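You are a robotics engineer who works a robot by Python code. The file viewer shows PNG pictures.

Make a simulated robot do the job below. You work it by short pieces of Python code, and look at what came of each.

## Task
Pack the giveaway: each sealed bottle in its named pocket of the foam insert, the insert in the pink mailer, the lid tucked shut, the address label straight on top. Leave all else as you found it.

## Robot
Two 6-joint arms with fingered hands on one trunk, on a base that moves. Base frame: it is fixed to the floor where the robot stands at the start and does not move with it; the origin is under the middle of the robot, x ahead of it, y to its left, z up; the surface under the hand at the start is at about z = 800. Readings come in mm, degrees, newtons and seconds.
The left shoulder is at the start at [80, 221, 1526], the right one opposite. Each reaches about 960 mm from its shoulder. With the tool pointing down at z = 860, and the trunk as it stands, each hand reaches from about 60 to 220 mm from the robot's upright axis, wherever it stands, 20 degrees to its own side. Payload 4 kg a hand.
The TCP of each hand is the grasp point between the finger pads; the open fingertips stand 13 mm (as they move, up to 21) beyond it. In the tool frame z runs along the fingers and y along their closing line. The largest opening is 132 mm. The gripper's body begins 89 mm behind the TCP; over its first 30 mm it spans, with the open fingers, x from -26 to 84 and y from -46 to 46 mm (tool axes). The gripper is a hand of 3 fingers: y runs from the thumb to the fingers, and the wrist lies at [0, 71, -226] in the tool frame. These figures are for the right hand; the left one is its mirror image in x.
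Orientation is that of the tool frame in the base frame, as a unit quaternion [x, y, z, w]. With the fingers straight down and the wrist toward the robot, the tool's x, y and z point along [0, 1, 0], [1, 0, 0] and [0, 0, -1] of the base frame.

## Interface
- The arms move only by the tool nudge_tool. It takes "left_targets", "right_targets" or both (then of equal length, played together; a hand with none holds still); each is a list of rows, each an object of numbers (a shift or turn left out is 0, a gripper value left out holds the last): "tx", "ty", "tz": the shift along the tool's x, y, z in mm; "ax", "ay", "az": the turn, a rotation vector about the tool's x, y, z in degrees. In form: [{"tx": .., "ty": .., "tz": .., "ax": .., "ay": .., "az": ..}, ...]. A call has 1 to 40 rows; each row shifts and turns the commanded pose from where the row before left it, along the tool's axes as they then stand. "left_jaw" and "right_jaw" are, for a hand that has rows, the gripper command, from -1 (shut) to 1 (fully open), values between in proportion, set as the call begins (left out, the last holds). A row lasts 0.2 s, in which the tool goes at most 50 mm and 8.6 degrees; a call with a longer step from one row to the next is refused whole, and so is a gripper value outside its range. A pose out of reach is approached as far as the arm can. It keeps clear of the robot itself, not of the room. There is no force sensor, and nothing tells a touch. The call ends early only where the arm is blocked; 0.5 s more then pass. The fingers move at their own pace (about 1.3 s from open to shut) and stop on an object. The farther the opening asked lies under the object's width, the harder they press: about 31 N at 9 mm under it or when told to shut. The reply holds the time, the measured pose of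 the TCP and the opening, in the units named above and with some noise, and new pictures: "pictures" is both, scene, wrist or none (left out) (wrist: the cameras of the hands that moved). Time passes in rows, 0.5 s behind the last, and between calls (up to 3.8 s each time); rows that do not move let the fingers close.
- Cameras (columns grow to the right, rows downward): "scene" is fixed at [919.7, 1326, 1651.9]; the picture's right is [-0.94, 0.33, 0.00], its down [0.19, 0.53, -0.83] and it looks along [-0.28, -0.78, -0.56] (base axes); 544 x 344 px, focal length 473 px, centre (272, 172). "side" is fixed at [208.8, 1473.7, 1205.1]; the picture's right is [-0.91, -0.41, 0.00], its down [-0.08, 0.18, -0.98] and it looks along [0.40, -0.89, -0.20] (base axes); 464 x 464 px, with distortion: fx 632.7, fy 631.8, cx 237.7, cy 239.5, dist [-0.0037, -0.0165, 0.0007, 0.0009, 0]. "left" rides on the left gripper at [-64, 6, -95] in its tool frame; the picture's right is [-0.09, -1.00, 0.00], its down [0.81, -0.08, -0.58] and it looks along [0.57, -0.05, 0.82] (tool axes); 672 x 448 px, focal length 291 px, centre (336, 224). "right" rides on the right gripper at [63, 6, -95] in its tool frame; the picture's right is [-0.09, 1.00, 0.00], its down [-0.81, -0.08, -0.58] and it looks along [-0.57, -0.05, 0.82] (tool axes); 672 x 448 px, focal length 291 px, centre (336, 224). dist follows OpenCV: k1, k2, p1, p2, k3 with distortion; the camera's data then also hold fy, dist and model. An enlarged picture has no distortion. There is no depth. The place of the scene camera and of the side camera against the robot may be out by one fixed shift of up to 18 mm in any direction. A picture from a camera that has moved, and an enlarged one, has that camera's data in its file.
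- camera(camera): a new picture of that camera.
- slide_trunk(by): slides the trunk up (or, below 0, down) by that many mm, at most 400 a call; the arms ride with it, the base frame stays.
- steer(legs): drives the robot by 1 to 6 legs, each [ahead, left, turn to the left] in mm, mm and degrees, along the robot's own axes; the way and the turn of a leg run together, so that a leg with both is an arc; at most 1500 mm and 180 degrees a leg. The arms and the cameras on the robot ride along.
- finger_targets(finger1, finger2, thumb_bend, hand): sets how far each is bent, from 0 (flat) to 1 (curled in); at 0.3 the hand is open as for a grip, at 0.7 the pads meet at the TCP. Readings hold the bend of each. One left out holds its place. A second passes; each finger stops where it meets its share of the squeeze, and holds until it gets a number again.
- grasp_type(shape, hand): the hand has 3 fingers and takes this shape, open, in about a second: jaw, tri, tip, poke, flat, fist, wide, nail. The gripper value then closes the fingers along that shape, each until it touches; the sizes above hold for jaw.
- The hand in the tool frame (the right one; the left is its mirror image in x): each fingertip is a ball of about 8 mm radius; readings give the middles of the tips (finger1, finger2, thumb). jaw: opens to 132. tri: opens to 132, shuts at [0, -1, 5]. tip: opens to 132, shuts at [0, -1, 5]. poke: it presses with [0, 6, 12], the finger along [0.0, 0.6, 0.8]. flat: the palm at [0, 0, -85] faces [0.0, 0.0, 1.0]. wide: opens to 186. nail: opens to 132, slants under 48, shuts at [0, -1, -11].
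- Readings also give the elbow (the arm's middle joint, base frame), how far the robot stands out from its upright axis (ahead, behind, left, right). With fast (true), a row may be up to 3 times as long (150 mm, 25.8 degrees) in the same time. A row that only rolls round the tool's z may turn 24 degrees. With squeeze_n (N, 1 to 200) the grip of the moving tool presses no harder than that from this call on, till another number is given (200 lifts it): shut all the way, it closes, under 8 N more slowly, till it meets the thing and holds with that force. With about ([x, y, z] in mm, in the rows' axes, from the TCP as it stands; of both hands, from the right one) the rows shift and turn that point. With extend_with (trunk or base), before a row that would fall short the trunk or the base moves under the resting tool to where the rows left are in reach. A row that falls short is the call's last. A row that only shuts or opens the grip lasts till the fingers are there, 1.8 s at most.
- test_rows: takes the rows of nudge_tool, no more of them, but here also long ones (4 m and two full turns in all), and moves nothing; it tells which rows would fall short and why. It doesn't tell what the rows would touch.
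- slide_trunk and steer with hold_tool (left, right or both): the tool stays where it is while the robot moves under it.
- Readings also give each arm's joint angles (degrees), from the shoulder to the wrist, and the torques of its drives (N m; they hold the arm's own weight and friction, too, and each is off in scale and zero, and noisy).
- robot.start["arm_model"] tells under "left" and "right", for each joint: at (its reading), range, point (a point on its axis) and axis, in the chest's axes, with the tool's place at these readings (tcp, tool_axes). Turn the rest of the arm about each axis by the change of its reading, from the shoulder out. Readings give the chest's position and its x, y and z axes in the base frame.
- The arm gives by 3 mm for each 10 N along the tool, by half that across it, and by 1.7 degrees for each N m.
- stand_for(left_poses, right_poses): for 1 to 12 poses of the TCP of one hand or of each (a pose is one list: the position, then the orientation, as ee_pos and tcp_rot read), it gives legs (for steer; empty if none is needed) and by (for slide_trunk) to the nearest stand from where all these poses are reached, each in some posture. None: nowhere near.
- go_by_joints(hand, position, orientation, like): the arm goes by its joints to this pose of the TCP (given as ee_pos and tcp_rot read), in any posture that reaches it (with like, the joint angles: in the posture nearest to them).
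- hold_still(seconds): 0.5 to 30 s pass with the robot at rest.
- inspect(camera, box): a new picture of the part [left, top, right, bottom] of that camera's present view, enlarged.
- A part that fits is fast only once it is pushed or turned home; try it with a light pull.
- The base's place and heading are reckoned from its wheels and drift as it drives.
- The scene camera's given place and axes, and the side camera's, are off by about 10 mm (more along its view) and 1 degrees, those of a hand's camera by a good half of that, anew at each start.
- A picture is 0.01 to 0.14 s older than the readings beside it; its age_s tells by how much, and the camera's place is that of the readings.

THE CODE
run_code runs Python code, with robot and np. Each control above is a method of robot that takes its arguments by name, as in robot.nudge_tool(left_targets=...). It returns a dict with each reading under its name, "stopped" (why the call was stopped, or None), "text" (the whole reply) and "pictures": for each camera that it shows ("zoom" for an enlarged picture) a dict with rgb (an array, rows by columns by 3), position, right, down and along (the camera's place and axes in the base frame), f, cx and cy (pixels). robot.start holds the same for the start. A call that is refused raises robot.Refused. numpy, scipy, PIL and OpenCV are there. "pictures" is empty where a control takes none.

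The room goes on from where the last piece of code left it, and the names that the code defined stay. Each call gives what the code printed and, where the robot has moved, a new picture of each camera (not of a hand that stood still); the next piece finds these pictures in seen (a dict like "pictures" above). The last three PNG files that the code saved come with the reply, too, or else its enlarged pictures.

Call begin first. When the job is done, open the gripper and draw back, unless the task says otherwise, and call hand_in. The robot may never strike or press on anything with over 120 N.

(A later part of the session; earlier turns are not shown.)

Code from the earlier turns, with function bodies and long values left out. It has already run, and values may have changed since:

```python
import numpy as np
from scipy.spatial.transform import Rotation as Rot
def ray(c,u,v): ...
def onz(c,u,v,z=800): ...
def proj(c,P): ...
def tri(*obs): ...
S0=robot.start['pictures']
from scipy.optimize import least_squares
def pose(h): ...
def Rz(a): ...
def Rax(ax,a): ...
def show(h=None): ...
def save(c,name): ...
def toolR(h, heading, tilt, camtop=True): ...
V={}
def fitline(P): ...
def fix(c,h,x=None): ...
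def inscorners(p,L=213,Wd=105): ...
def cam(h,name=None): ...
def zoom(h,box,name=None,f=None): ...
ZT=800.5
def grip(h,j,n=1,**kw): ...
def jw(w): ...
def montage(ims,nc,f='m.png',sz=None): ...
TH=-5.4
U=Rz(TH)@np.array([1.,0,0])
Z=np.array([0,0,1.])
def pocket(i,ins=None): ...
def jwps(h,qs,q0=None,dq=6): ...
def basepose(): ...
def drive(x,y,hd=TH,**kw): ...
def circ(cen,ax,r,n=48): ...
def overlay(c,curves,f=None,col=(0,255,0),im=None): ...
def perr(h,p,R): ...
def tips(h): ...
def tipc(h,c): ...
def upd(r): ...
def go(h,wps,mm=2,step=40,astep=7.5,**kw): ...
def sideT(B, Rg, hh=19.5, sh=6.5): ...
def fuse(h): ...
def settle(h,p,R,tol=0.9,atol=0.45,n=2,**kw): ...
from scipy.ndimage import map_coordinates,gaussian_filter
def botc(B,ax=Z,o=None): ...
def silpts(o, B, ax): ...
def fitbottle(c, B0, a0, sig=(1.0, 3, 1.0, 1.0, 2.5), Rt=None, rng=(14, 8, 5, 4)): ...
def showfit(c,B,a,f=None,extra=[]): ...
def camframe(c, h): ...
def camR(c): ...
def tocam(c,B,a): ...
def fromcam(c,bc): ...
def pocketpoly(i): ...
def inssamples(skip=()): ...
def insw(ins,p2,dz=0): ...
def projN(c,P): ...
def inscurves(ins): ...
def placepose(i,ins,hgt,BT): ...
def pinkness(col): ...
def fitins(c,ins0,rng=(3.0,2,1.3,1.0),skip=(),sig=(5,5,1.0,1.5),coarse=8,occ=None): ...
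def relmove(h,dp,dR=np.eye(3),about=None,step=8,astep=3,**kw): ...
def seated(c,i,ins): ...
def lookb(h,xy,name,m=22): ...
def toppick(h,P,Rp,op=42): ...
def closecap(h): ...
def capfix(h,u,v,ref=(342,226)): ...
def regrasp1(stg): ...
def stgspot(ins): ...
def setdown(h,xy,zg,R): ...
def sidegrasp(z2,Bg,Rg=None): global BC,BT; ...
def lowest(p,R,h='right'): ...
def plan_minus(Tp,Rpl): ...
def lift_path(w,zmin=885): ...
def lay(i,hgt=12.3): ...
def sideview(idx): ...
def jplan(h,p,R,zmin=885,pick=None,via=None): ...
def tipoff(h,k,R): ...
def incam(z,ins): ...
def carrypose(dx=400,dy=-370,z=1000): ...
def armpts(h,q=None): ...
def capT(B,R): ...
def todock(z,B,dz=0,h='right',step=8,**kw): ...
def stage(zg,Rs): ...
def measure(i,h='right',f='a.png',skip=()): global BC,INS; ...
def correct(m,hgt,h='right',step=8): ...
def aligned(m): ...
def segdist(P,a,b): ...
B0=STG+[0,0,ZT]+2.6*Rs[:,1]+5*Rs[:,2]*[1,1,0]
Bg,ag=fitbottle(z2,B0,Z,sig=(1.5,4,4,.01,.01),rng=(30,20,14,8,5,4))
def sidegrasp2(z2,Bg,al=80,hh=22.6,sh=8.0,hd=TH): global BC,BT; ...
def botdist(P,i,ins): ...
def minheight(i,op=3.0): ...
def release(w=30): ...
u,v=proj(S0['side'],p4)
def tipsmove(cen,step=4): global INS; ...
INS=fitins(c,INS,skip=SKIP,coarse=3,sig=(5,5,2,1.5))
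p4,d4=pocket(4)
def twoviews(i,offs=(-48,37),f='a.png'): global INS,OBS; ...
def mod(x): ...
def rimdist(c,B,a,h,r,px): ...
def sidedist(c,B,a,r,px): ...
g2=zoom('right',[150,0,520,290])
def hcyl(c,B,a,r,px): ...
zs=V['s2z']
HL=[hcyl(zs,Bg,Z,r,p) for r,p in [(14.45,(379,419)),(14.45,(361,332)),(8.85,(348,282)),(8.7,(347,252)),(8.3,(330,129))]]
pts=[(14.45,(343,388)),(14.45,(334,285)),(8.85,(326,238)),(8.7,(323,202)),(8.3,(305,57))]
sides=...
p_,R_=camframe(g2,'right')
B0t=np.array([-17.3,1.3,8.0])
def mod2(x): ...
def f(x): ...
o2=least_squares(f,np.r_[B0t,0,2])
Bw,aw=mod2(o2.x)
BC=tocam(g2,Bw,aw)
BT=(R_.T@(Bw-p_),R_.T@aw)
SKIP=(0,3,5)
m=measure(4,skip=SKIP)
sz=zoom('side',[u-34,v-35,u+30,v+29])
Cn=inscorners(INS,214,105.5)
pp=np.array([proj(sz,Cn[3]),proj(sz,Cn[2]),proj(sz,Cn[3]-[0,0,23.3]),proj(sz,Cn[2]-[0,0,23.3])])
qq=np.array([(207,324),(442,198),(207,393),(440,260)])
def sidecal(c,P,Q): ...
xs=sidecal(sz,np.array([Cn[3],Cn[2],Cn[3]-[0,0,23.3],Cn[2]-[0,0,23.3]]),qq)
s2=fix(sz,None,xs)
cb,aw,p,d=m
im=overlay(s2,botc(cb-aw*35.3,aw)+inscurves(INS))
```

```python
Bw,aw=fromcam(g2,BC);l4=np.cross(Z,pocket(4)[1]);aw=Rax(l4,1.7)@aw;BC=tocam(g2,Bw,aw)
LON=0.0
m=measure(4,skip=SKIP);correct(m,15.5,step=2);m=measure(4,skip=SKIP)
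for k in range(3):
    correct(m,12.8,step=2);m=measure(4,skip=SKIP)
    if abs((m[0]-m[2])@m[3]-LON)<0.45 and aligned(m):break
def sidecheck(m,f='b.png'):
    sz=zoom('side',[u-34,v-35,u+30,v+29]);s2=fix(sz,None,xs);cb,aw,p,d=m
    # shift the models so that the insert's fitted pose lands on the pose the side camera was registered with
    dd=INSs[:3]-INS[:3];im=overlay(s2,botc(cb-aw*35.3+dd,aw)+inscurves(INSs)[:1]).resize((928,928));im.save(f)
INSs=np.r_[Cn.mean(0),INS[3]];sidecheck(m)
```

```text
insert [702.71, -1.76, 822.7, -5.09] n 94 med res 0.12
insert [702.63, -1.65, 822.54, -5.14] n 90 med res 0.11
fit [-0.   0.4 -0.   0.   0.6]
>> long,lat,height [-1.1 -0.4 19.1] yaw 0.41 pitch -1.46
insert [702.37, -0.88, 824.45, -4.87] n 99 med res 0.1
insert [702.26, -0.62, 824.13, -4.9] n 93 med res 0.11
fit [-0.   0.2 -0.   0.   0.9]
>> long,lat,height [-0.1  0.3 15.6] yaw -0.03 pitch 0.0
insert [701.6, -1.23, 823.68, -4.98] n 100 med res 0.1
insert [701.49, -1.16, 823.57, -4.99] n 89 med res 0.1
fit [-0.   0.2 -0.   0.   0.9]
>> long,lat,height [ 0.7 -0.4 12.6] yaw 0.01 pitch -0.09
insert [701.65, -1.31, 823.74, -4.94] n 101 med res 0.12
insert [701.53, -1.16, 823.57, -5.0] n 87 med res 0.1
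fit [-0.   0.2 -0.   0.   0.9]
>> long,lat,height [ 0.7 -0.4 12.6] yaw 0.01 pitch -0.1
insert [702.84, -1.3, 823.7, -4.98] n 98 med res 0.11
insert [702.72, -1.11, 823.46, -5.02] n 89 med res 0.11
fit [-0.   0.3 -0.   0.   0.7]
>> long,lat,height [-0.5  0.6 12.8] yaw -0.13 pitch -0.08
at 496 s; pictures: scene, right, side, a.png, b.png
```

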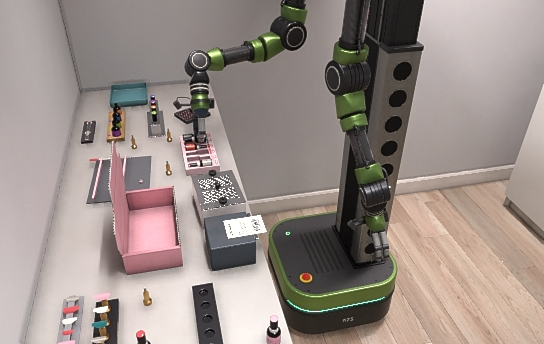

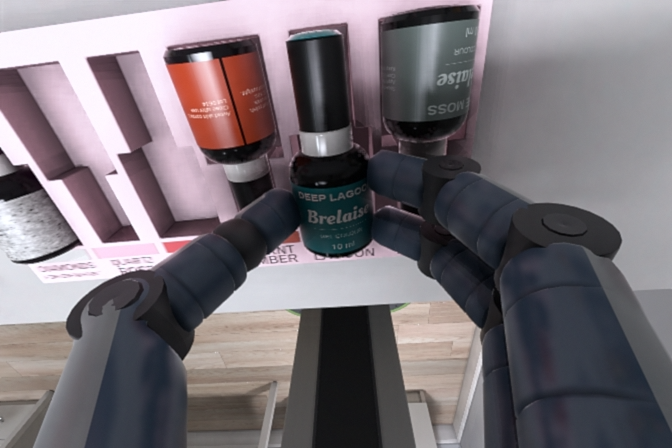

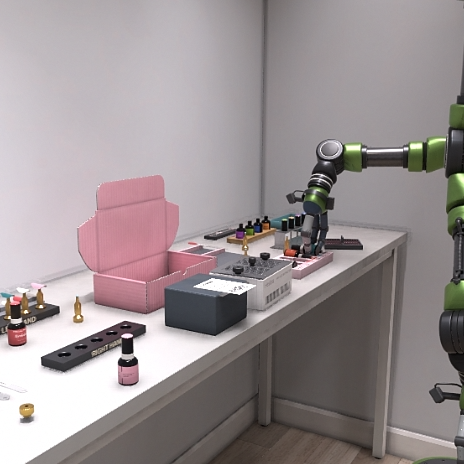

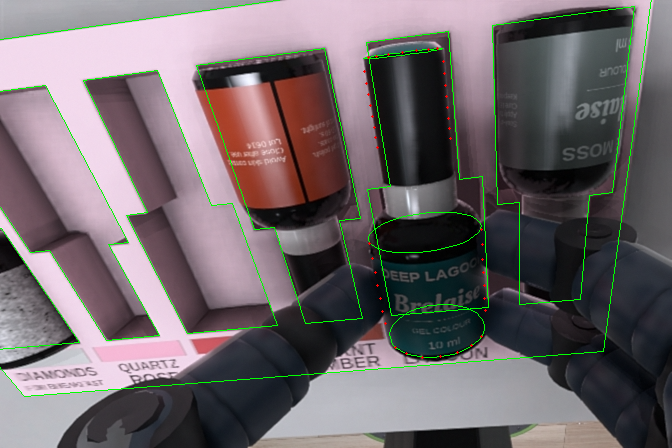

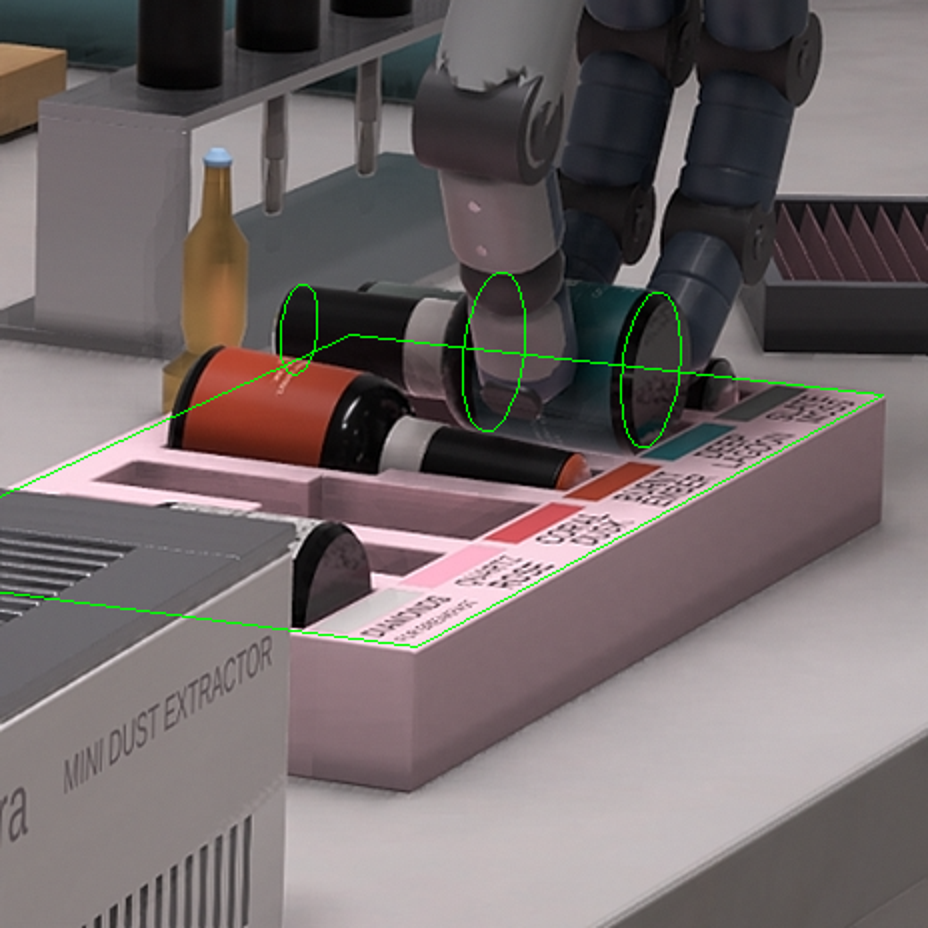

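```python
release(31);SKIP=(0,3,4,5)
go('right',[([690,-80,915],toolR('right',15,35)),([680,-100,900],toolR('right',40,65))],jaw=1);sideview([4,3]);zoom('side',[u-34,v-35,u+30,v+29],None,'b.png')
```

```text
insert [701.63, -2.21, 823.58, -5.04] n 149 med res 0.1
at 503 s; pictures: scene, right, side, m.png, a.png, b.png
```

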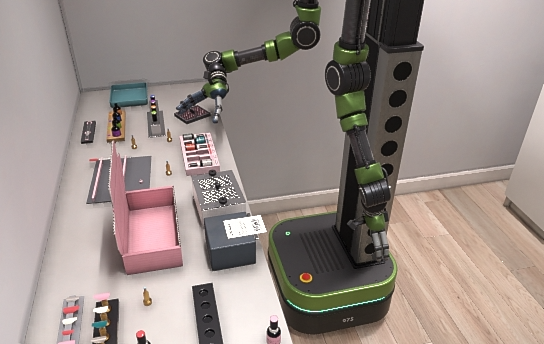

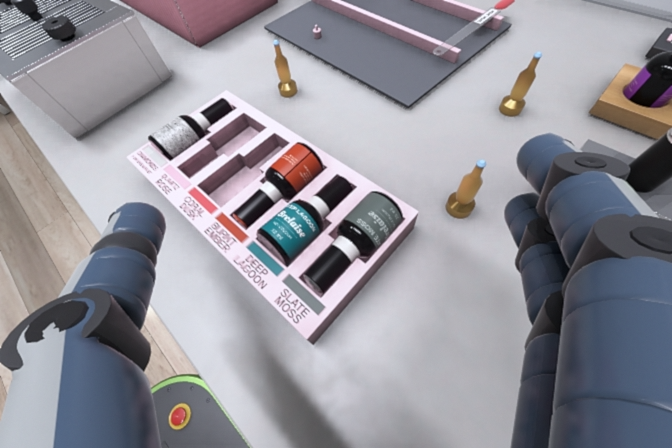

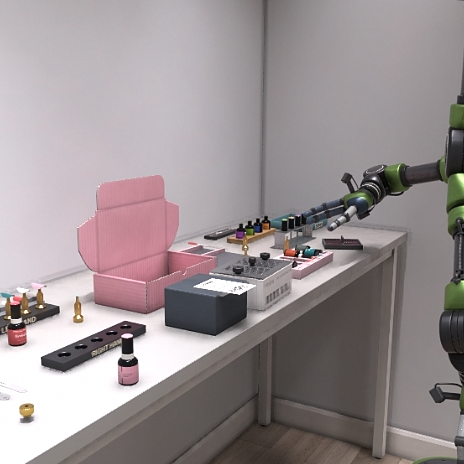

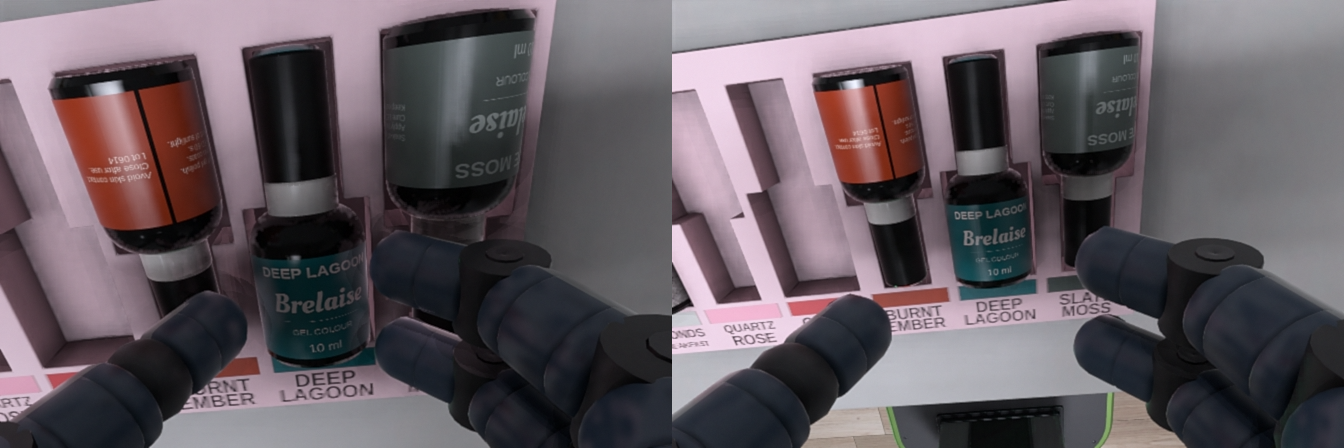

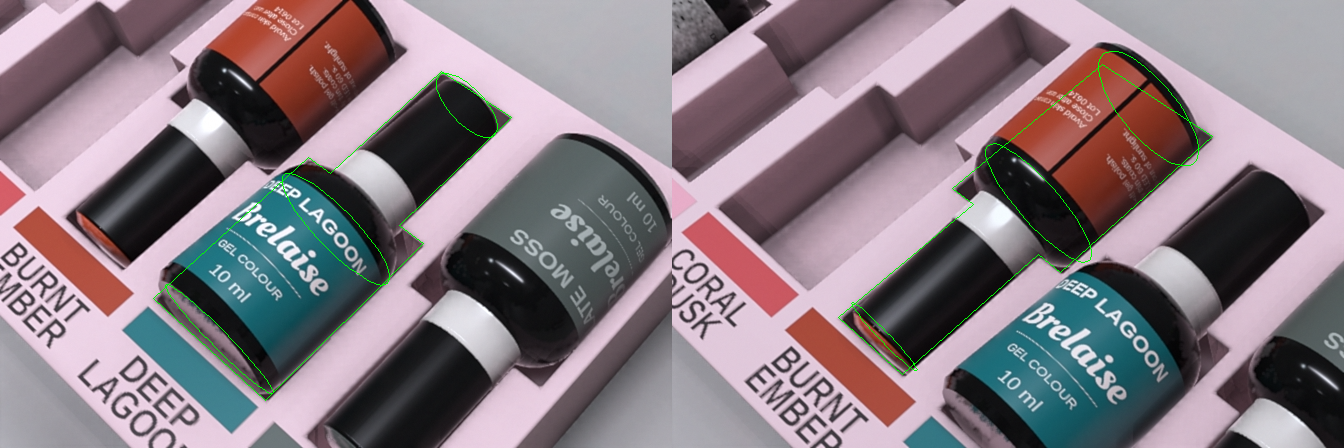

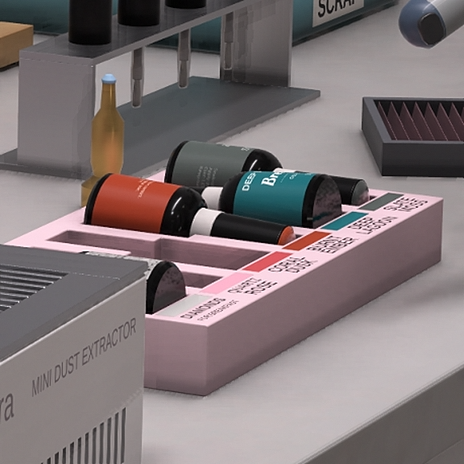

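```python
go('right',[([660,-130,960],toolR('right',TH,40)),(carrypose(470,-200,1010),toolR('right',TH-10,35))],jaw=jw(42))
drive(260,860);drive(370,870);show('right')
Ec=np.array([963,706.,ZT])
z1=lookb('right',Ec,'co1',45)
Rp=toolR('right',TH-25,0)
go('right',[([930,690,960],toolR('right',TH-20,12)),(capT(Ec,Rp)+[0,0,65],Rp)],step=25);z2=lookb('right',Ec,'co2',35);show('right')
montage([z1,z2],2)
```

```text
base [259.7, 855.7, -5.2]
base [372.4, 873.5, -5.7]
right [ 818.7  627.4 1009.8] z [0.551, -0.162, -0.818] y [-0.27, -0.963, 0.008] w 43.6 q [5.5, -19.2, 0.0, 127.6, 38.6, -74.5, 82.4]
right [966.4 708.8 928.1] z [0.001, 0.004, -1.0] y [-0.504, -0.864, -0.004] w 43.6 q [-6.1, 18.6, 0.0, 78.9, 34.7, -76.8, 119.0]
at 516 s; pictures: scene, right, left, side, m.png
```

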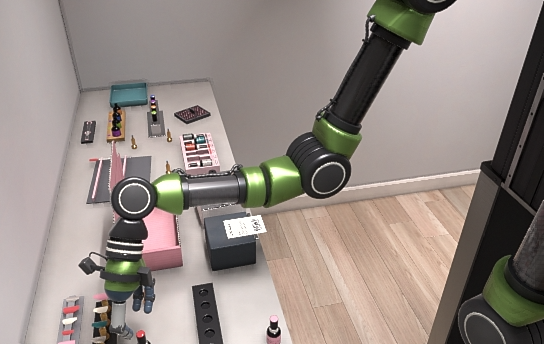

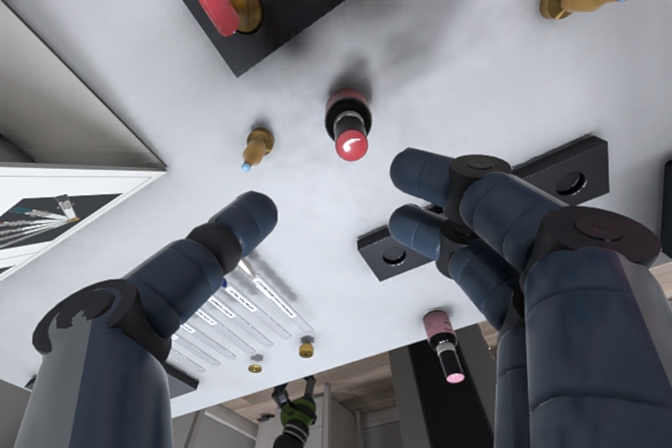

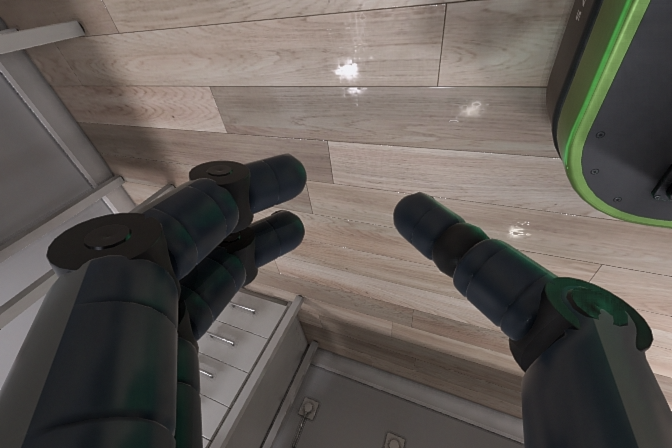

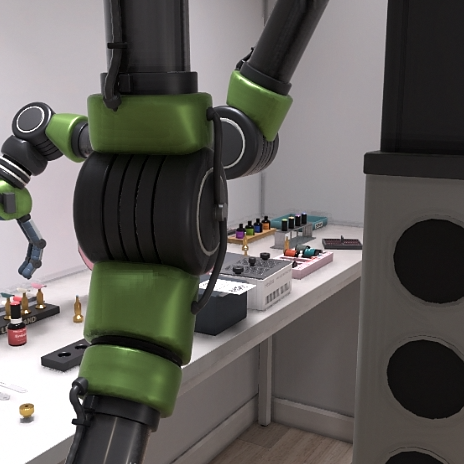

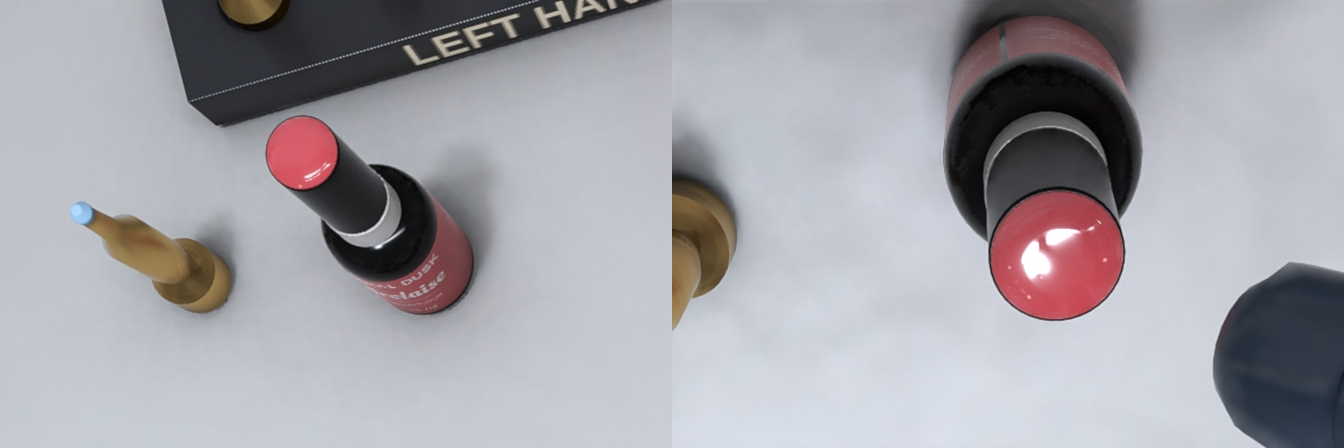

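```python
P,e=tri((z1,302,152),(z2,385,254));print(P,e)
c=cam('right');G,e=tri((z1,82,212),(c,246,167));print('stand top',G,e,Rp.T@(G-P))
Bn=np.r_[onz(z2,385,254,870)[:2],ZT];print(Bn)
grip('right',jw(38))
z,Bn=todock(z2,Bn,15);im1=showfit(z,Bn,Z);z,Bn=todock(z,Bn,0,step=5);montage([im1,showfit(z,Bn,Z,None,tipc('right',z))],2,'a.png')
```

```text
[964.9 698.2 870.5] [0.4 0.4]
stand top [984.8 762.1 849.1] [0.5 0.5] [-15.1 -65.1  21.4]
[964.9 697.9 800.5]
shift [ -1.7  -8.7 -49.3]
fit [ 0.2 -1.1  1.3  0.   0. ]
rest [  1.3  -0.7 -15.6]
shift [  1.3  -0.7 -15.6]
fit [ 0.2  0.5 -0.2  0.   0. ]
rest [-0.3  0.5  0.1]
at 521 s; pictures: scene, right, side, a.png
```

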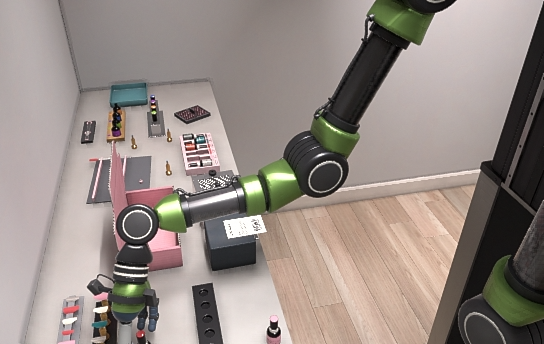

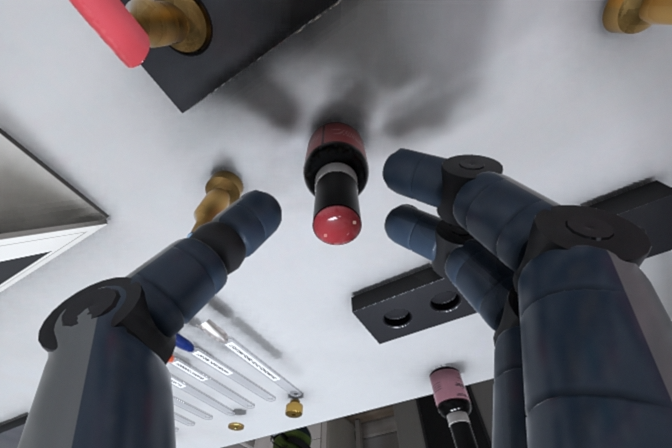

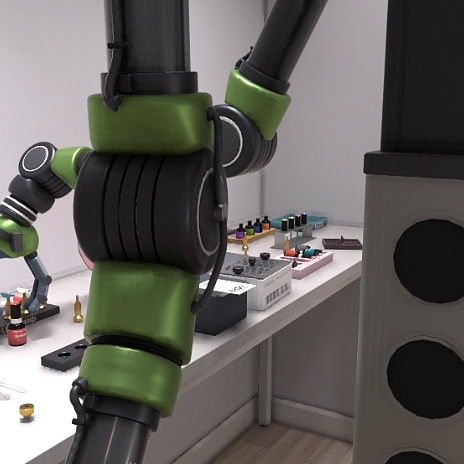

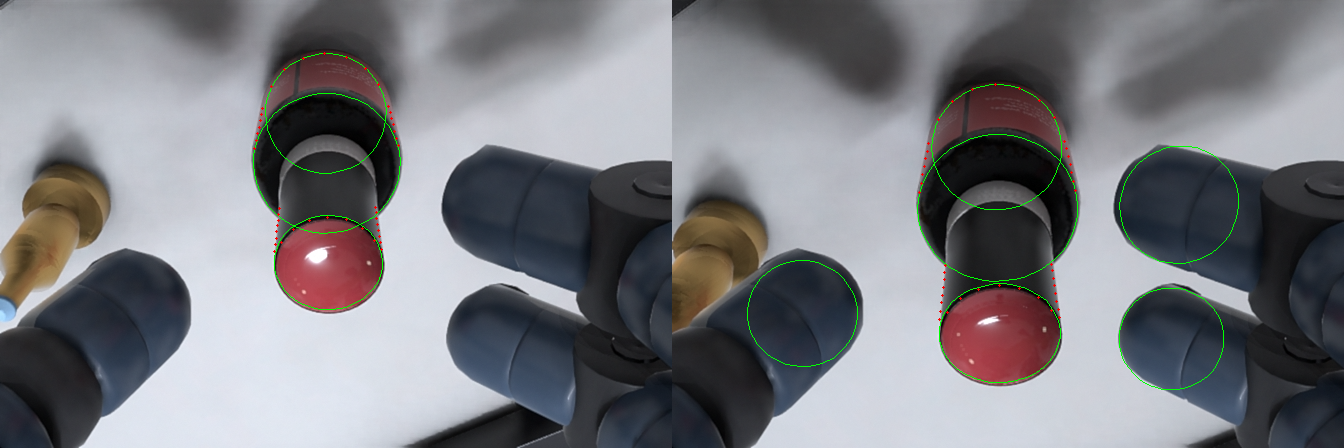

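```python
zg=closecap('right');Rgr=pose('right')[1];print(zg)
relmove('right',np.array([0,0,70.]),step=15)
Rc=Rz(-10)@Rgr
go('right',[(carrypose(505,-190,985),Rc)],step=25,astep=5);show('right')
drive(265,870);drive(190,40);show('right')
Rs=Rz(5)@Rgr
ins=stage(zg,Rs);print(ins-INS)
```

```text
9.5 [[12.1, 12.1, 4.6], [-12.3, 13.3, 4.6], [0.2, -12.6, 4.2]]
864.0456092460099
right [855.8 635.6 983.8] z [0.001, 0.004, -1.0] y [-0.647, -0.762, -0.004] w 9.1 q [3.7, 2.6, 0.0, 109.5, 33.6, -88.9, 127.5]
base [261.0, 864.9, -5.3]
base [189.7, 46.6, -4.9]
right [ 681.2 -182.9  987.3] z [-0.003, 0.003, -1.0] y [-0.636, -0.771, -0.001] w 9.1 q [3.7, 2.7, 0.0, 109.4, 33.6, -89.0, 127.5]
insert [698.97, -5.92, 824.37, -5.14] n 109 med res 0.11
[-3.8 -4.8  0.9 -0.1]
at 536 s; pictures: scene, right, left, side, a.png
```

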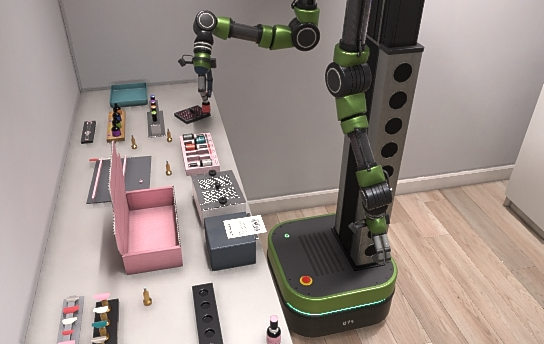

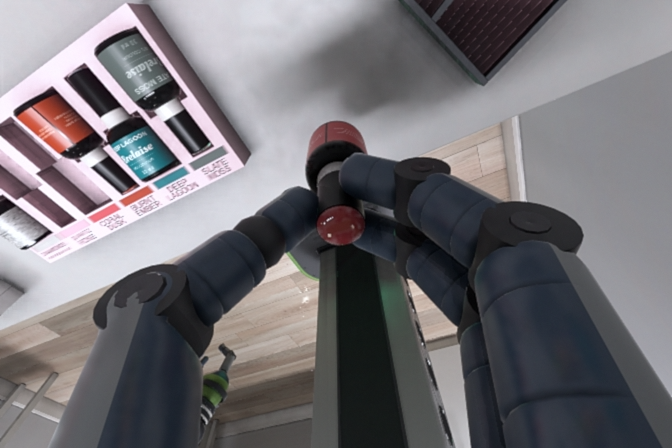

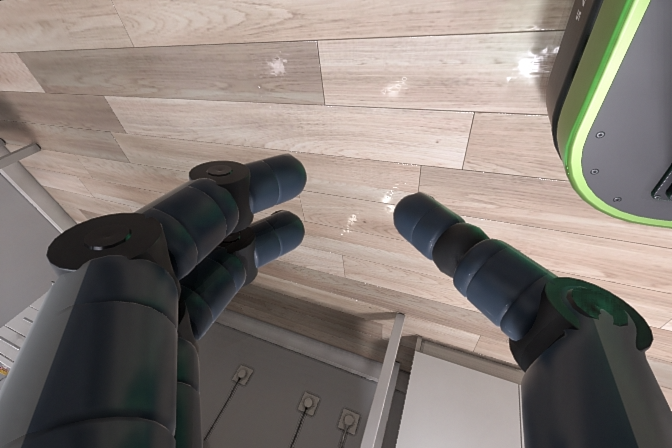

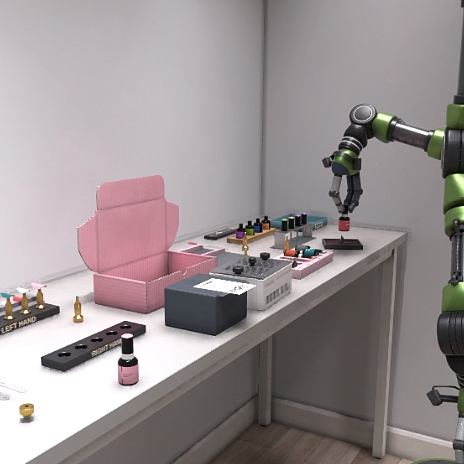

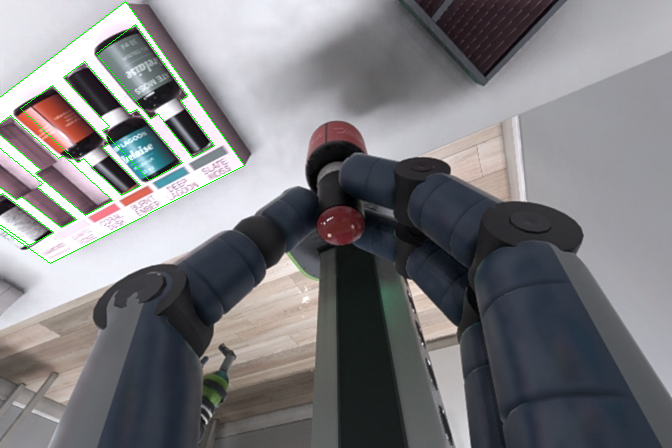

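```python
INS=ins;INS[2]=823.7;STG=stgspot(INS)
setdown('right',STG,zg,Rs)
z1,z2=regrasp1(STG)
B0=STG+[0,0,ZT]+2.6*Rs[:,1]-2*U
Bg,ag=fitbottle(z2,B0,Z,sig=(1.5,4,4,.01,.01),rng=(30,20,14,8,5,4));print(Bg)
montage([showfit(z1,Bg,ag),showfit(z2,Bg,ag)],2)
```

```text
settled 1.1 0.32
right [ 632.  -176.3  863.3] z [-0.006, -0.001, -1.0] y [-0.427, -0.904, 0.003] w 9.1 q [4.7, -4.3, 0.0, 96.7, 38.6, -82.0, 104.0]
right hand would fall short: row 11, 12, 13 (row 11: the arm would meet the robot's body; short by 6.0 mm and 4.0 degrees; the last pose is in reach with the trunk moved by 50.0 mm; with extend_with the robot looks for a place from which the rows are in reach)
right fingertips at the last pose, as now bent (base frame): [[603.0, -208.0, 880.0], [597.0, -208.0, 857.0], [605.0, -141.0, 869.0]]
  wp [ 610.3 -177.5  925. ] q [  3.1 -22.5   0.  117.3  40.1 -66.1  79.1] err 1.6 margin 28.6
  wp [ 599.2 -174.5  894.2] q [ 11.5 -30.8   0.  102.8  74.9 -51.7  14.9] err 1.6 margin 28.6
  wp [ 599.2 -174.5  869.2] q [ 13.4 -27.3   0.   85.6  99.6 -53.5 -21.3] err 1.6 margin 28.6
Traceback (most recent call last):
  File "code110", line 4, in <module>
    z1,z2=regrasp1(STG)
          ~~~~~~~~^^^^^
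  File "code51", line 11, in regrasp1
    go('right',[(stg+[-20,0,925],toolR('right',TH-10,30)),(T-25*U+[0,0,70],toolR('right',TH,60)),(T-25*U+[0,0,45],Rg)],jaw=jw(60),step=25)
    ~~^^^^^^^^^^^^^^^^^^^^^^^^^^^^^^^^^^^^^^^^^^^^^^^^^^^^^^^^^^^^^^^^^^^^^^^^^^^^^^^^^^^^^^^^^^^^^^^^^^^^^^^^^^^^^^^^^^^^^^^^^^^^^^^^^^^^
  File "code36", line 7, in go
    print(t);chk(h,wps);raise RuntimeError('path check failed')
                        ^^^^^^^^^^^^^^^^^^^^^^^^^^^^^^^^^^^^^^^
RuntimeError: path check failed
at 544 s; pictures: scene, right, side, 1010_zoom.png
```

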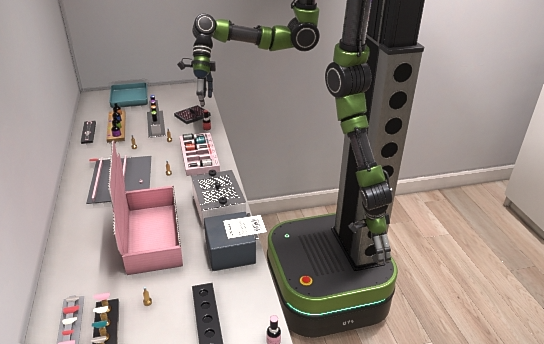

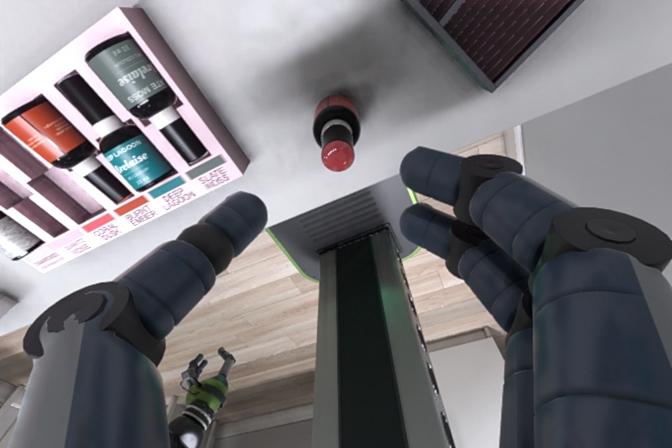

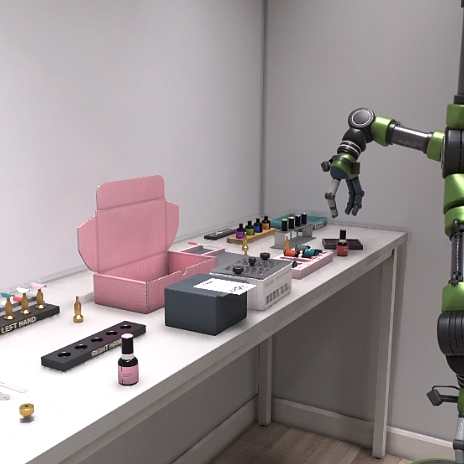

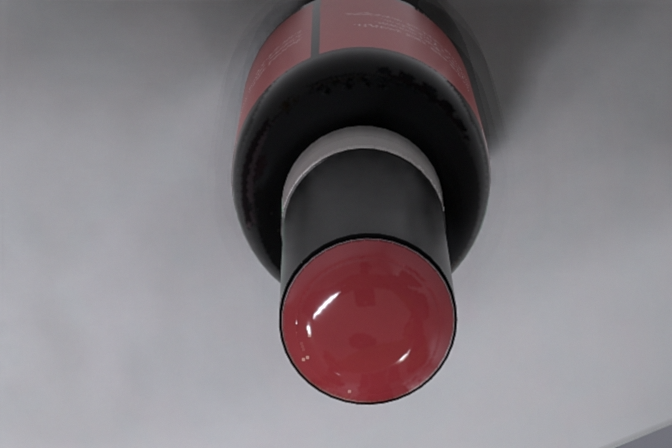

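```python
drive(170,20,hold_tool='right');upd(robot.hold_still(seconds=0.5));c=cam('right');ins=fitins(c,INS,skip=SKIP,coarse=8);STG=STG+np.r_[(ins-INS)[:2],0];INS=ins
z1,z2=regrasp1(STG)
B0=STG+[0,0,ZT]+2.6*Rs[:,1]-2*U
Bg,ag=fitbottle(z2,B0,Z,sig=(1.5,4,4,.01,.01),rng=(30,20,14,8,5,4));print(Bg)
montage([showfit(z1,Bg,ag),showfit(z2,Bg,ag)],2)
```

```text
base [174.5, 20.1, -5.5]
insert [698.77, -4.57, 823.01, -5.13] n 110 med res 0.1
fit [ 3.2 -2.6  0.3  0.  -0. ]
[ 627.2 -180.9  803.7]
at 551 s; pictures: scene, right, left, side, m.png
```

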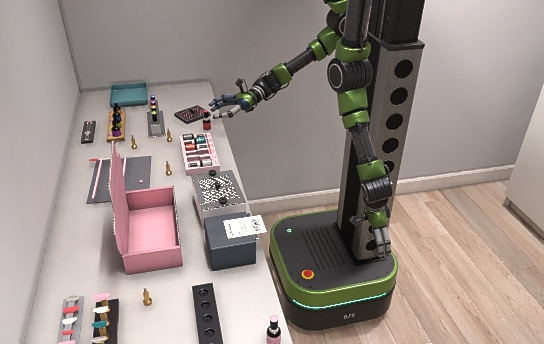

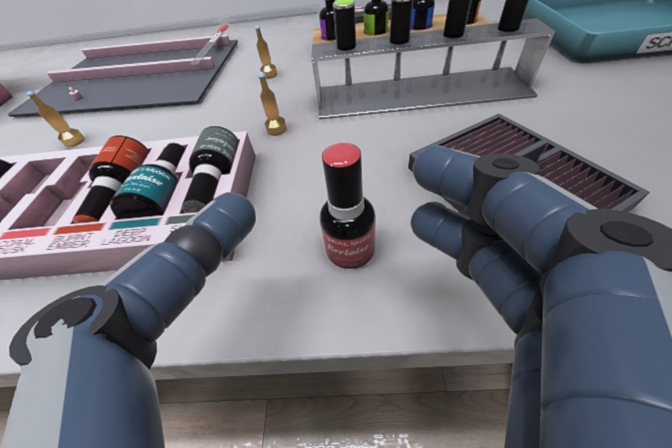

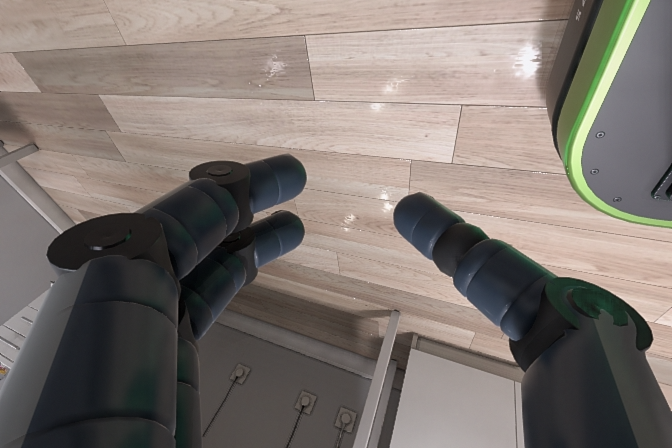

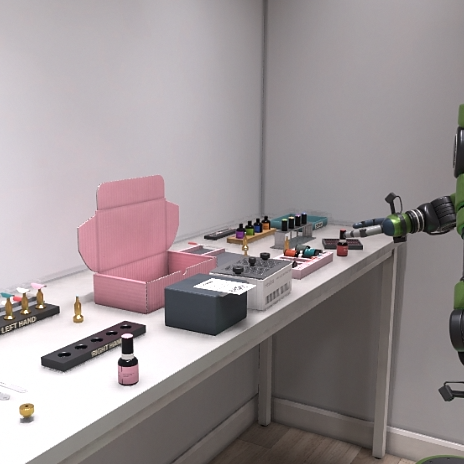

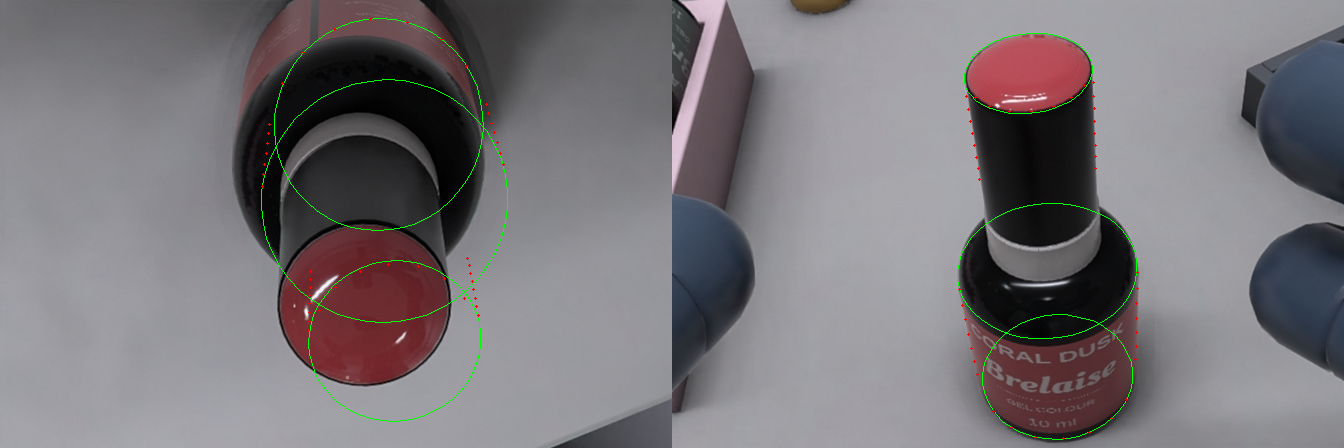

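```python
def fitbottle(c,B0,a0,sig=(1.0,3,1.0,1.0,2.5),Rt=None,rng=(14,8,5,4)):
    im=gaussian_filter(np.asarray(c['rgb'],float),(0.9,0.9,0));o=c['position']
    v=B0-o;v=v-a0*(v@a0);v/=np.linalg.norm(v);s=np.cross(a0,v)
    def mod(x):
        a=a0+v*np.radians(x[3])+s*np.radians(x[4]);a/=np.linalg.norm(a)
        return B0+a0*20+a0*x[0]+s*x[1]+v*x[2]-a*20,a
    x=np.zeros(5);sc=c['f']/100
    for R_ in rng:
        tg=[]
        for P,n in silpts(o,*mod(x)):
            p=proj(c,P);d=proj(c,P+n*.5)-p;d/=np.linalg.norm(d)
            ds=np.arange(-R_,R_+.1,.5)*sc/6;xy=p+ds[:,None]*d
            pr=np.stack([map_coordinates(im[...,k],[xy[:,1],xy[:,0]],order=1,mode='nearest') for k in range(3)],1)
            g=np.linalg.norm(np.gradient(np.sqrt(pr+10),axis=0),axis=1);j=np.argmax(g);tg.append((xy[j],d,min(1,g[j]/.8)))
        def f(x):
            r=np.array([w*(proj(c,P)-t)@d/sc/.3 for (P,n),(t,d,w) in zip(silpts(o,*mod(x)),tg)])
            return np.r_[np.sign(r)*1.5*np.sqrt(np.log1p((r/1.5)**2)),x/np.array(sig)*2]
        x=least_squares(f,x).x
    B,a=mod(x);print('fit',x)
    return B,a
def sidegrasp2(z2,Bg,al=80,hh=22.6,sh=8.0,hd=TH):
    global BC,BT
    h='right';Rg=toolR(h,hd,al)
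    def want(B,R): return B+[0,0,hh]-R@np.array([0,1.6,sh])
    def fz(z,B): return fitbottle(z,np.r_[B[:2],ZT+.3],Z,sig=(.7,4,4,.01,.01),rng=(24,14,8,5,4))[0]
    Bg=fz(z2,Bg)
    go(h,[(want(Bg,Rg)+[0,0,12],Rg)],step=12,jaw=jw(50));upd(robot.hold_still(seconds=0.5));fuse(h)
    z=zoom(h,[170,50,500,290]);Bn=fz(z,Bg)
    p,R=camframe(z,h);d=want(Bn,R)-p;print('shift',d);assert np.linalg.norm(d-[0,0,-12])<6
    for k in range(3):
        relmove(h,d,step=4);upd(robot.hold_still(seconds=0.5));fuse(h)
        g0=zoom(h,[170,25,500,290]);Bn=fz(g0,Bn);p,R=camframe(g0,h);d=want(Bn,R)-p;print('rest',d,tips(h)[1,2])
        if np.linalg.norm(d[[0,2]])<1.0 and abs(d[1])<1.5:break
    r=grip(h,-1,n=2,squeeze_n=10);r=upd(robot.hold_still(seconds=0.5));print(r[h+'_grip_width'],r[h+'_fingertips']);fuse(h)
    g1=zoom(h,[170,25,500,290]);B1,a1=fitbottle(g1,Bn,Z,sig=(.5,3,.7,.7,2.5),rng=(20,14,8,5,4))
    BC=tocam(g1,B1,a1);pg,Rgm=camframe(g1,h);BT=(Rgm.T@(B1-pg),Rgm.T@a1);print(BT[0],np.round(BT[1],3).tolist())
    assert 21<r[h+'_grip_width']<31
    relmove(h,np.array([0,0,20.]),step=5);g2=zoom(h,[170,25,500,290])
    montage([showfit(g1,B1,a1),showfit(g2,*fromcam(g2,BC))],2)
sidegrasp2(z2,Bg,al=80,hh=20.8,sh=7.8)
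print(minheight(2),minheight(2,2.5))
```

```text
fit [0.7 0.  2.2 0.  0. ]
fit [ 0.3  1.1 -1.4  0.   0. ]
shift [ -1.    2.2 -11.9]
fit [0.8 0.5 2.  0.  0. ]
rest [ 1.5 -0.  -1. ] 812.3284714972854
fit [-0.1 -1.  -2.4  0.   0. ]
rest [-1.5  0.6  0.3] 810.6784714972853
fit [0.7 0.1 0.  0.  0. ]
rest [ 0.1 -0.3 -0.3] 811.5784714972854
24.5 [[12.7, 20.0, 4.7], [-12.3, 19.7, 5.0], [0.0, -18.4, 3.4]]
fit [-0.  -0.1  0.1  0.4 -1. ]
[-20.9   1.3  11.8] [0.986, 0.019, -0.167]
18.0 17.5
at 560 s; pictures: scene, right, side, m.png
```

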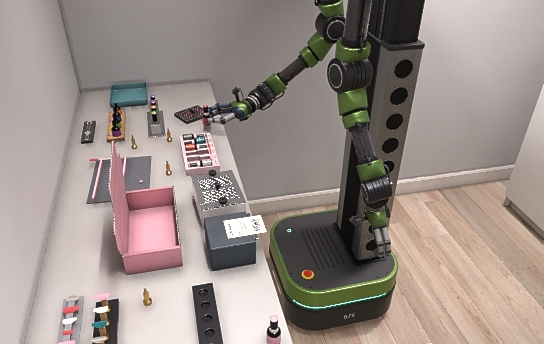

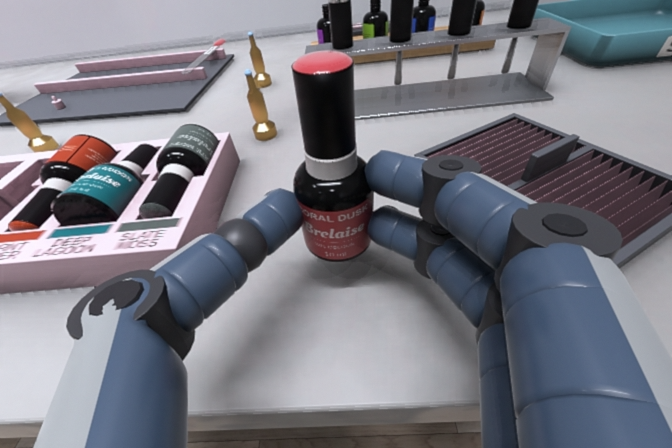

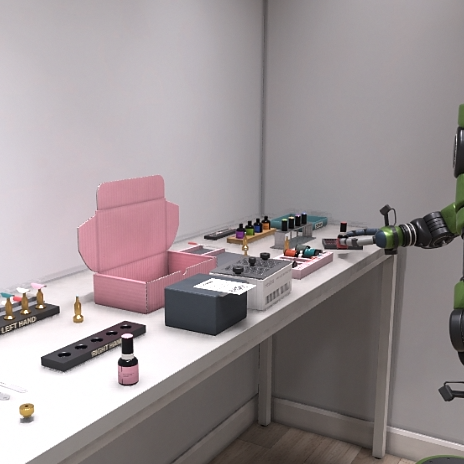

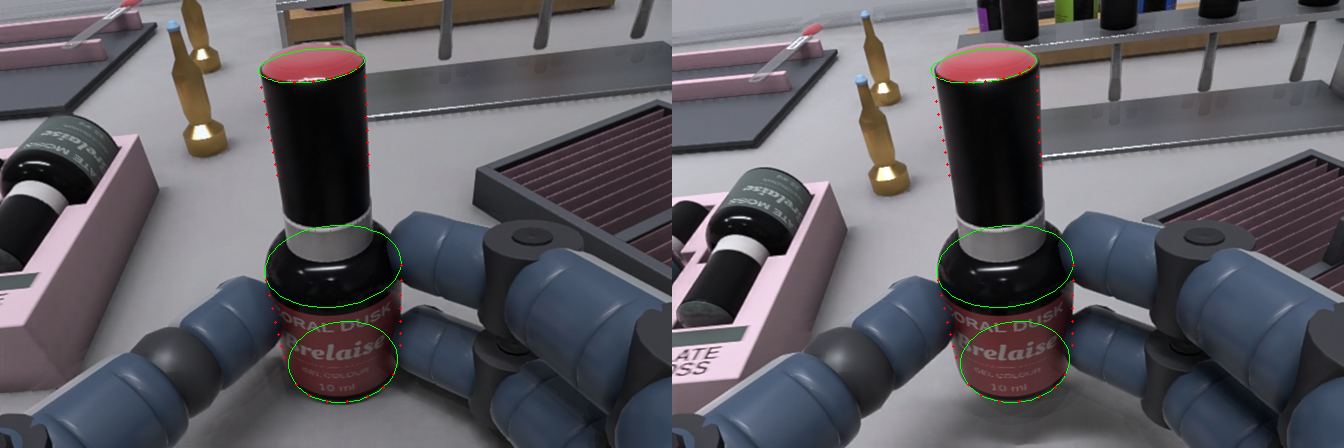

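```python
PITCH=5.0;LON=-0.8
def correct(m,hgt,h='right',step=8):
    cb,aw,p,d=m;dd=d*np.cos(np.radians(PITCH))+Z*np.sin(np.radians(PITCH));dR=Rot.from_rotvec(np.cross(aw,dd)).as_matrix()
    return relmove(h,p+d*LON+[0,0,hgt]-cb,dR,cb,step=step)
Tp,Rpl=placepose(2,INS,17,BT)
wps=[(pose('right')[0]+[0,0,60],pose('right')[1]),([670,-100,920],toolR('right',TH,35)),(Tp+[0,0,55],Rpl)]
go('right',wps,step=25,astep=6)
m=lay(2,16.8)
u,v=proj(S0['side'],p4);sidecheck(m)
```

```text
insert [698.34, -3.9, 822.38, -5.05] n 89 med res 0.14
insert [698.35, -3.88, 822.35, -5.05] n 74 med res 0.1
fit [-0.   0.2  0.  -0.  -0.3]
>> long,lat,height [ 3.1 -0.  69.7] yaw -0.65 pitch 0.3
insert [697.29, -5.39, 821.99, -4.97] n 67 med res 0.11
insert [697.2, -5.38, 821.98, -5.01] n 49 med res 0.15
fit [-0.   0.3  0.  -0.  -0.5]
>> long,lat,height [-0.9 -0.6 31.3] yaw -0.31 pitch 4.53
insert [697.74, -4.37, 823.59, -5.11] n 64 med res 0.1
insert [697.71, -4.38, 823.77, -5.26] n 43 med res 0.14
fit [-0.   0.5  0.  -0.  -0.3]
>> long,lat,height [-0.5 -1.  21.4] yaw 0.57 pitch 4.81
insert [697.63, -3.62, 824.02, -4.8] n 62 med res 0.1
insert [697.54, -3.7, 824.18, -4.95] n 38 med res 0.12
fit [-0.   0.1 -0.  -0.   0. ]
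>> long,lat,height [-1.1  0.7 16.3] yaw 0.21 pitch 5.45
[[700.7  -3.5 842.5]
 [676.9  -0.6 842.9]
 [691.7  36.4 842.9]] True
at 570 s; pictures: scene, right, side, a.png, b.png
```

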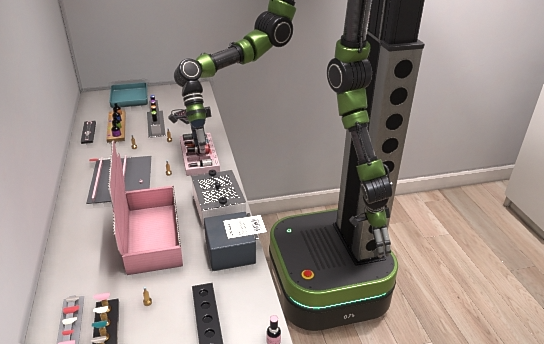

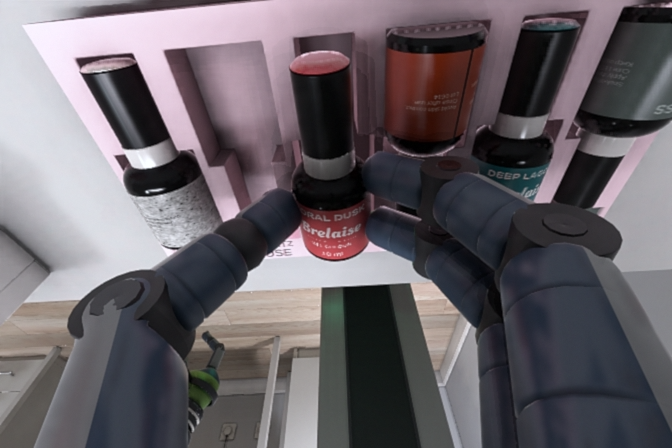

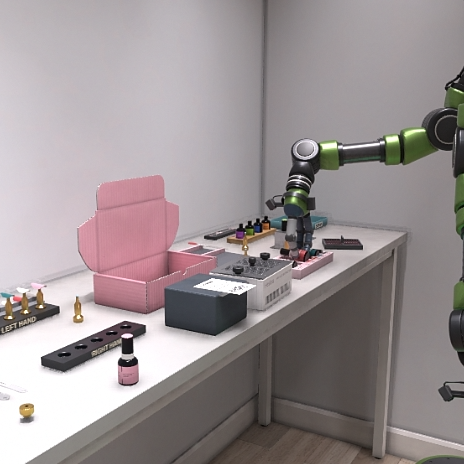

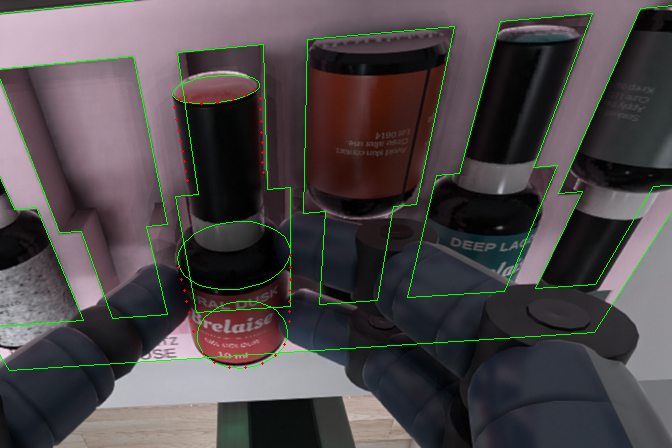

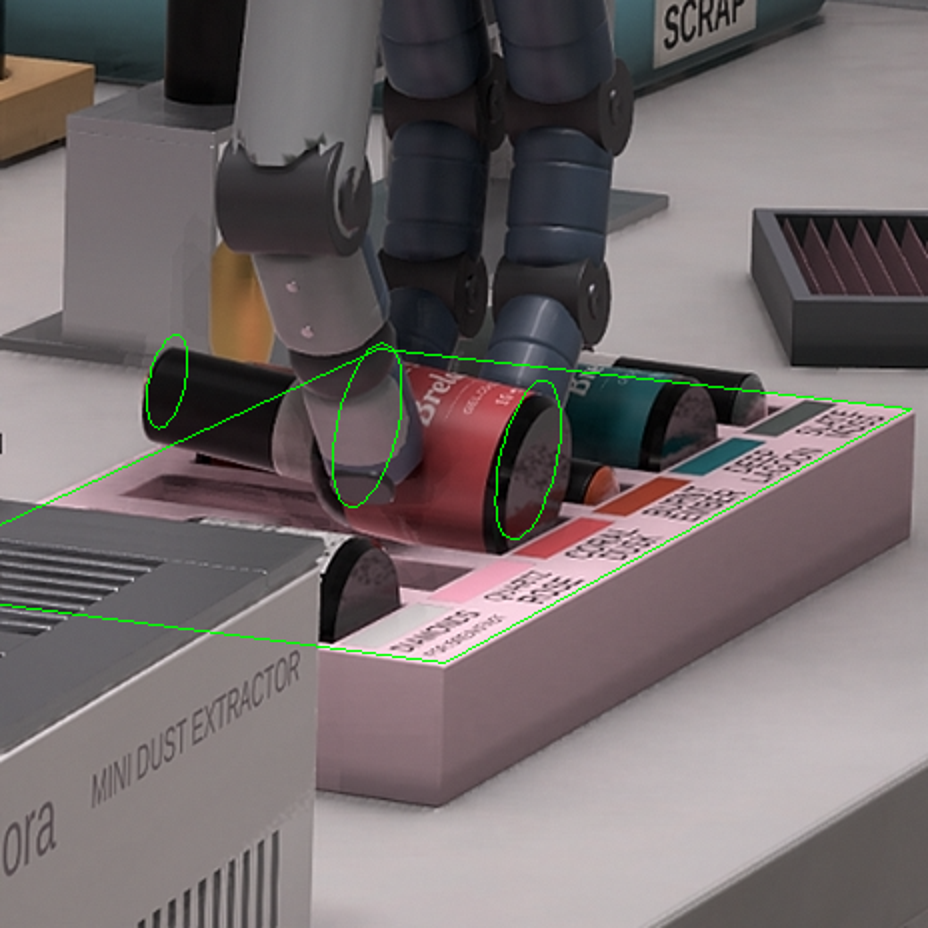

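```python
release(30.5);SKIP=(0,2,3,4,5)
go('right',[([690,-30,915],toolR('right',15,35)),([680,-50,900],toolR('right',40,65))],jaw=1);sideview([2,3]);zoom('side',[u-34,v-35,u+30,v+29],None,'b.png')
```

```text
insert [696.97, -3.42, 824.3, -5.06] n 104 med res 0.1
at 578 s; pictures: scene, right, side, m.png, a.png, b.png
```

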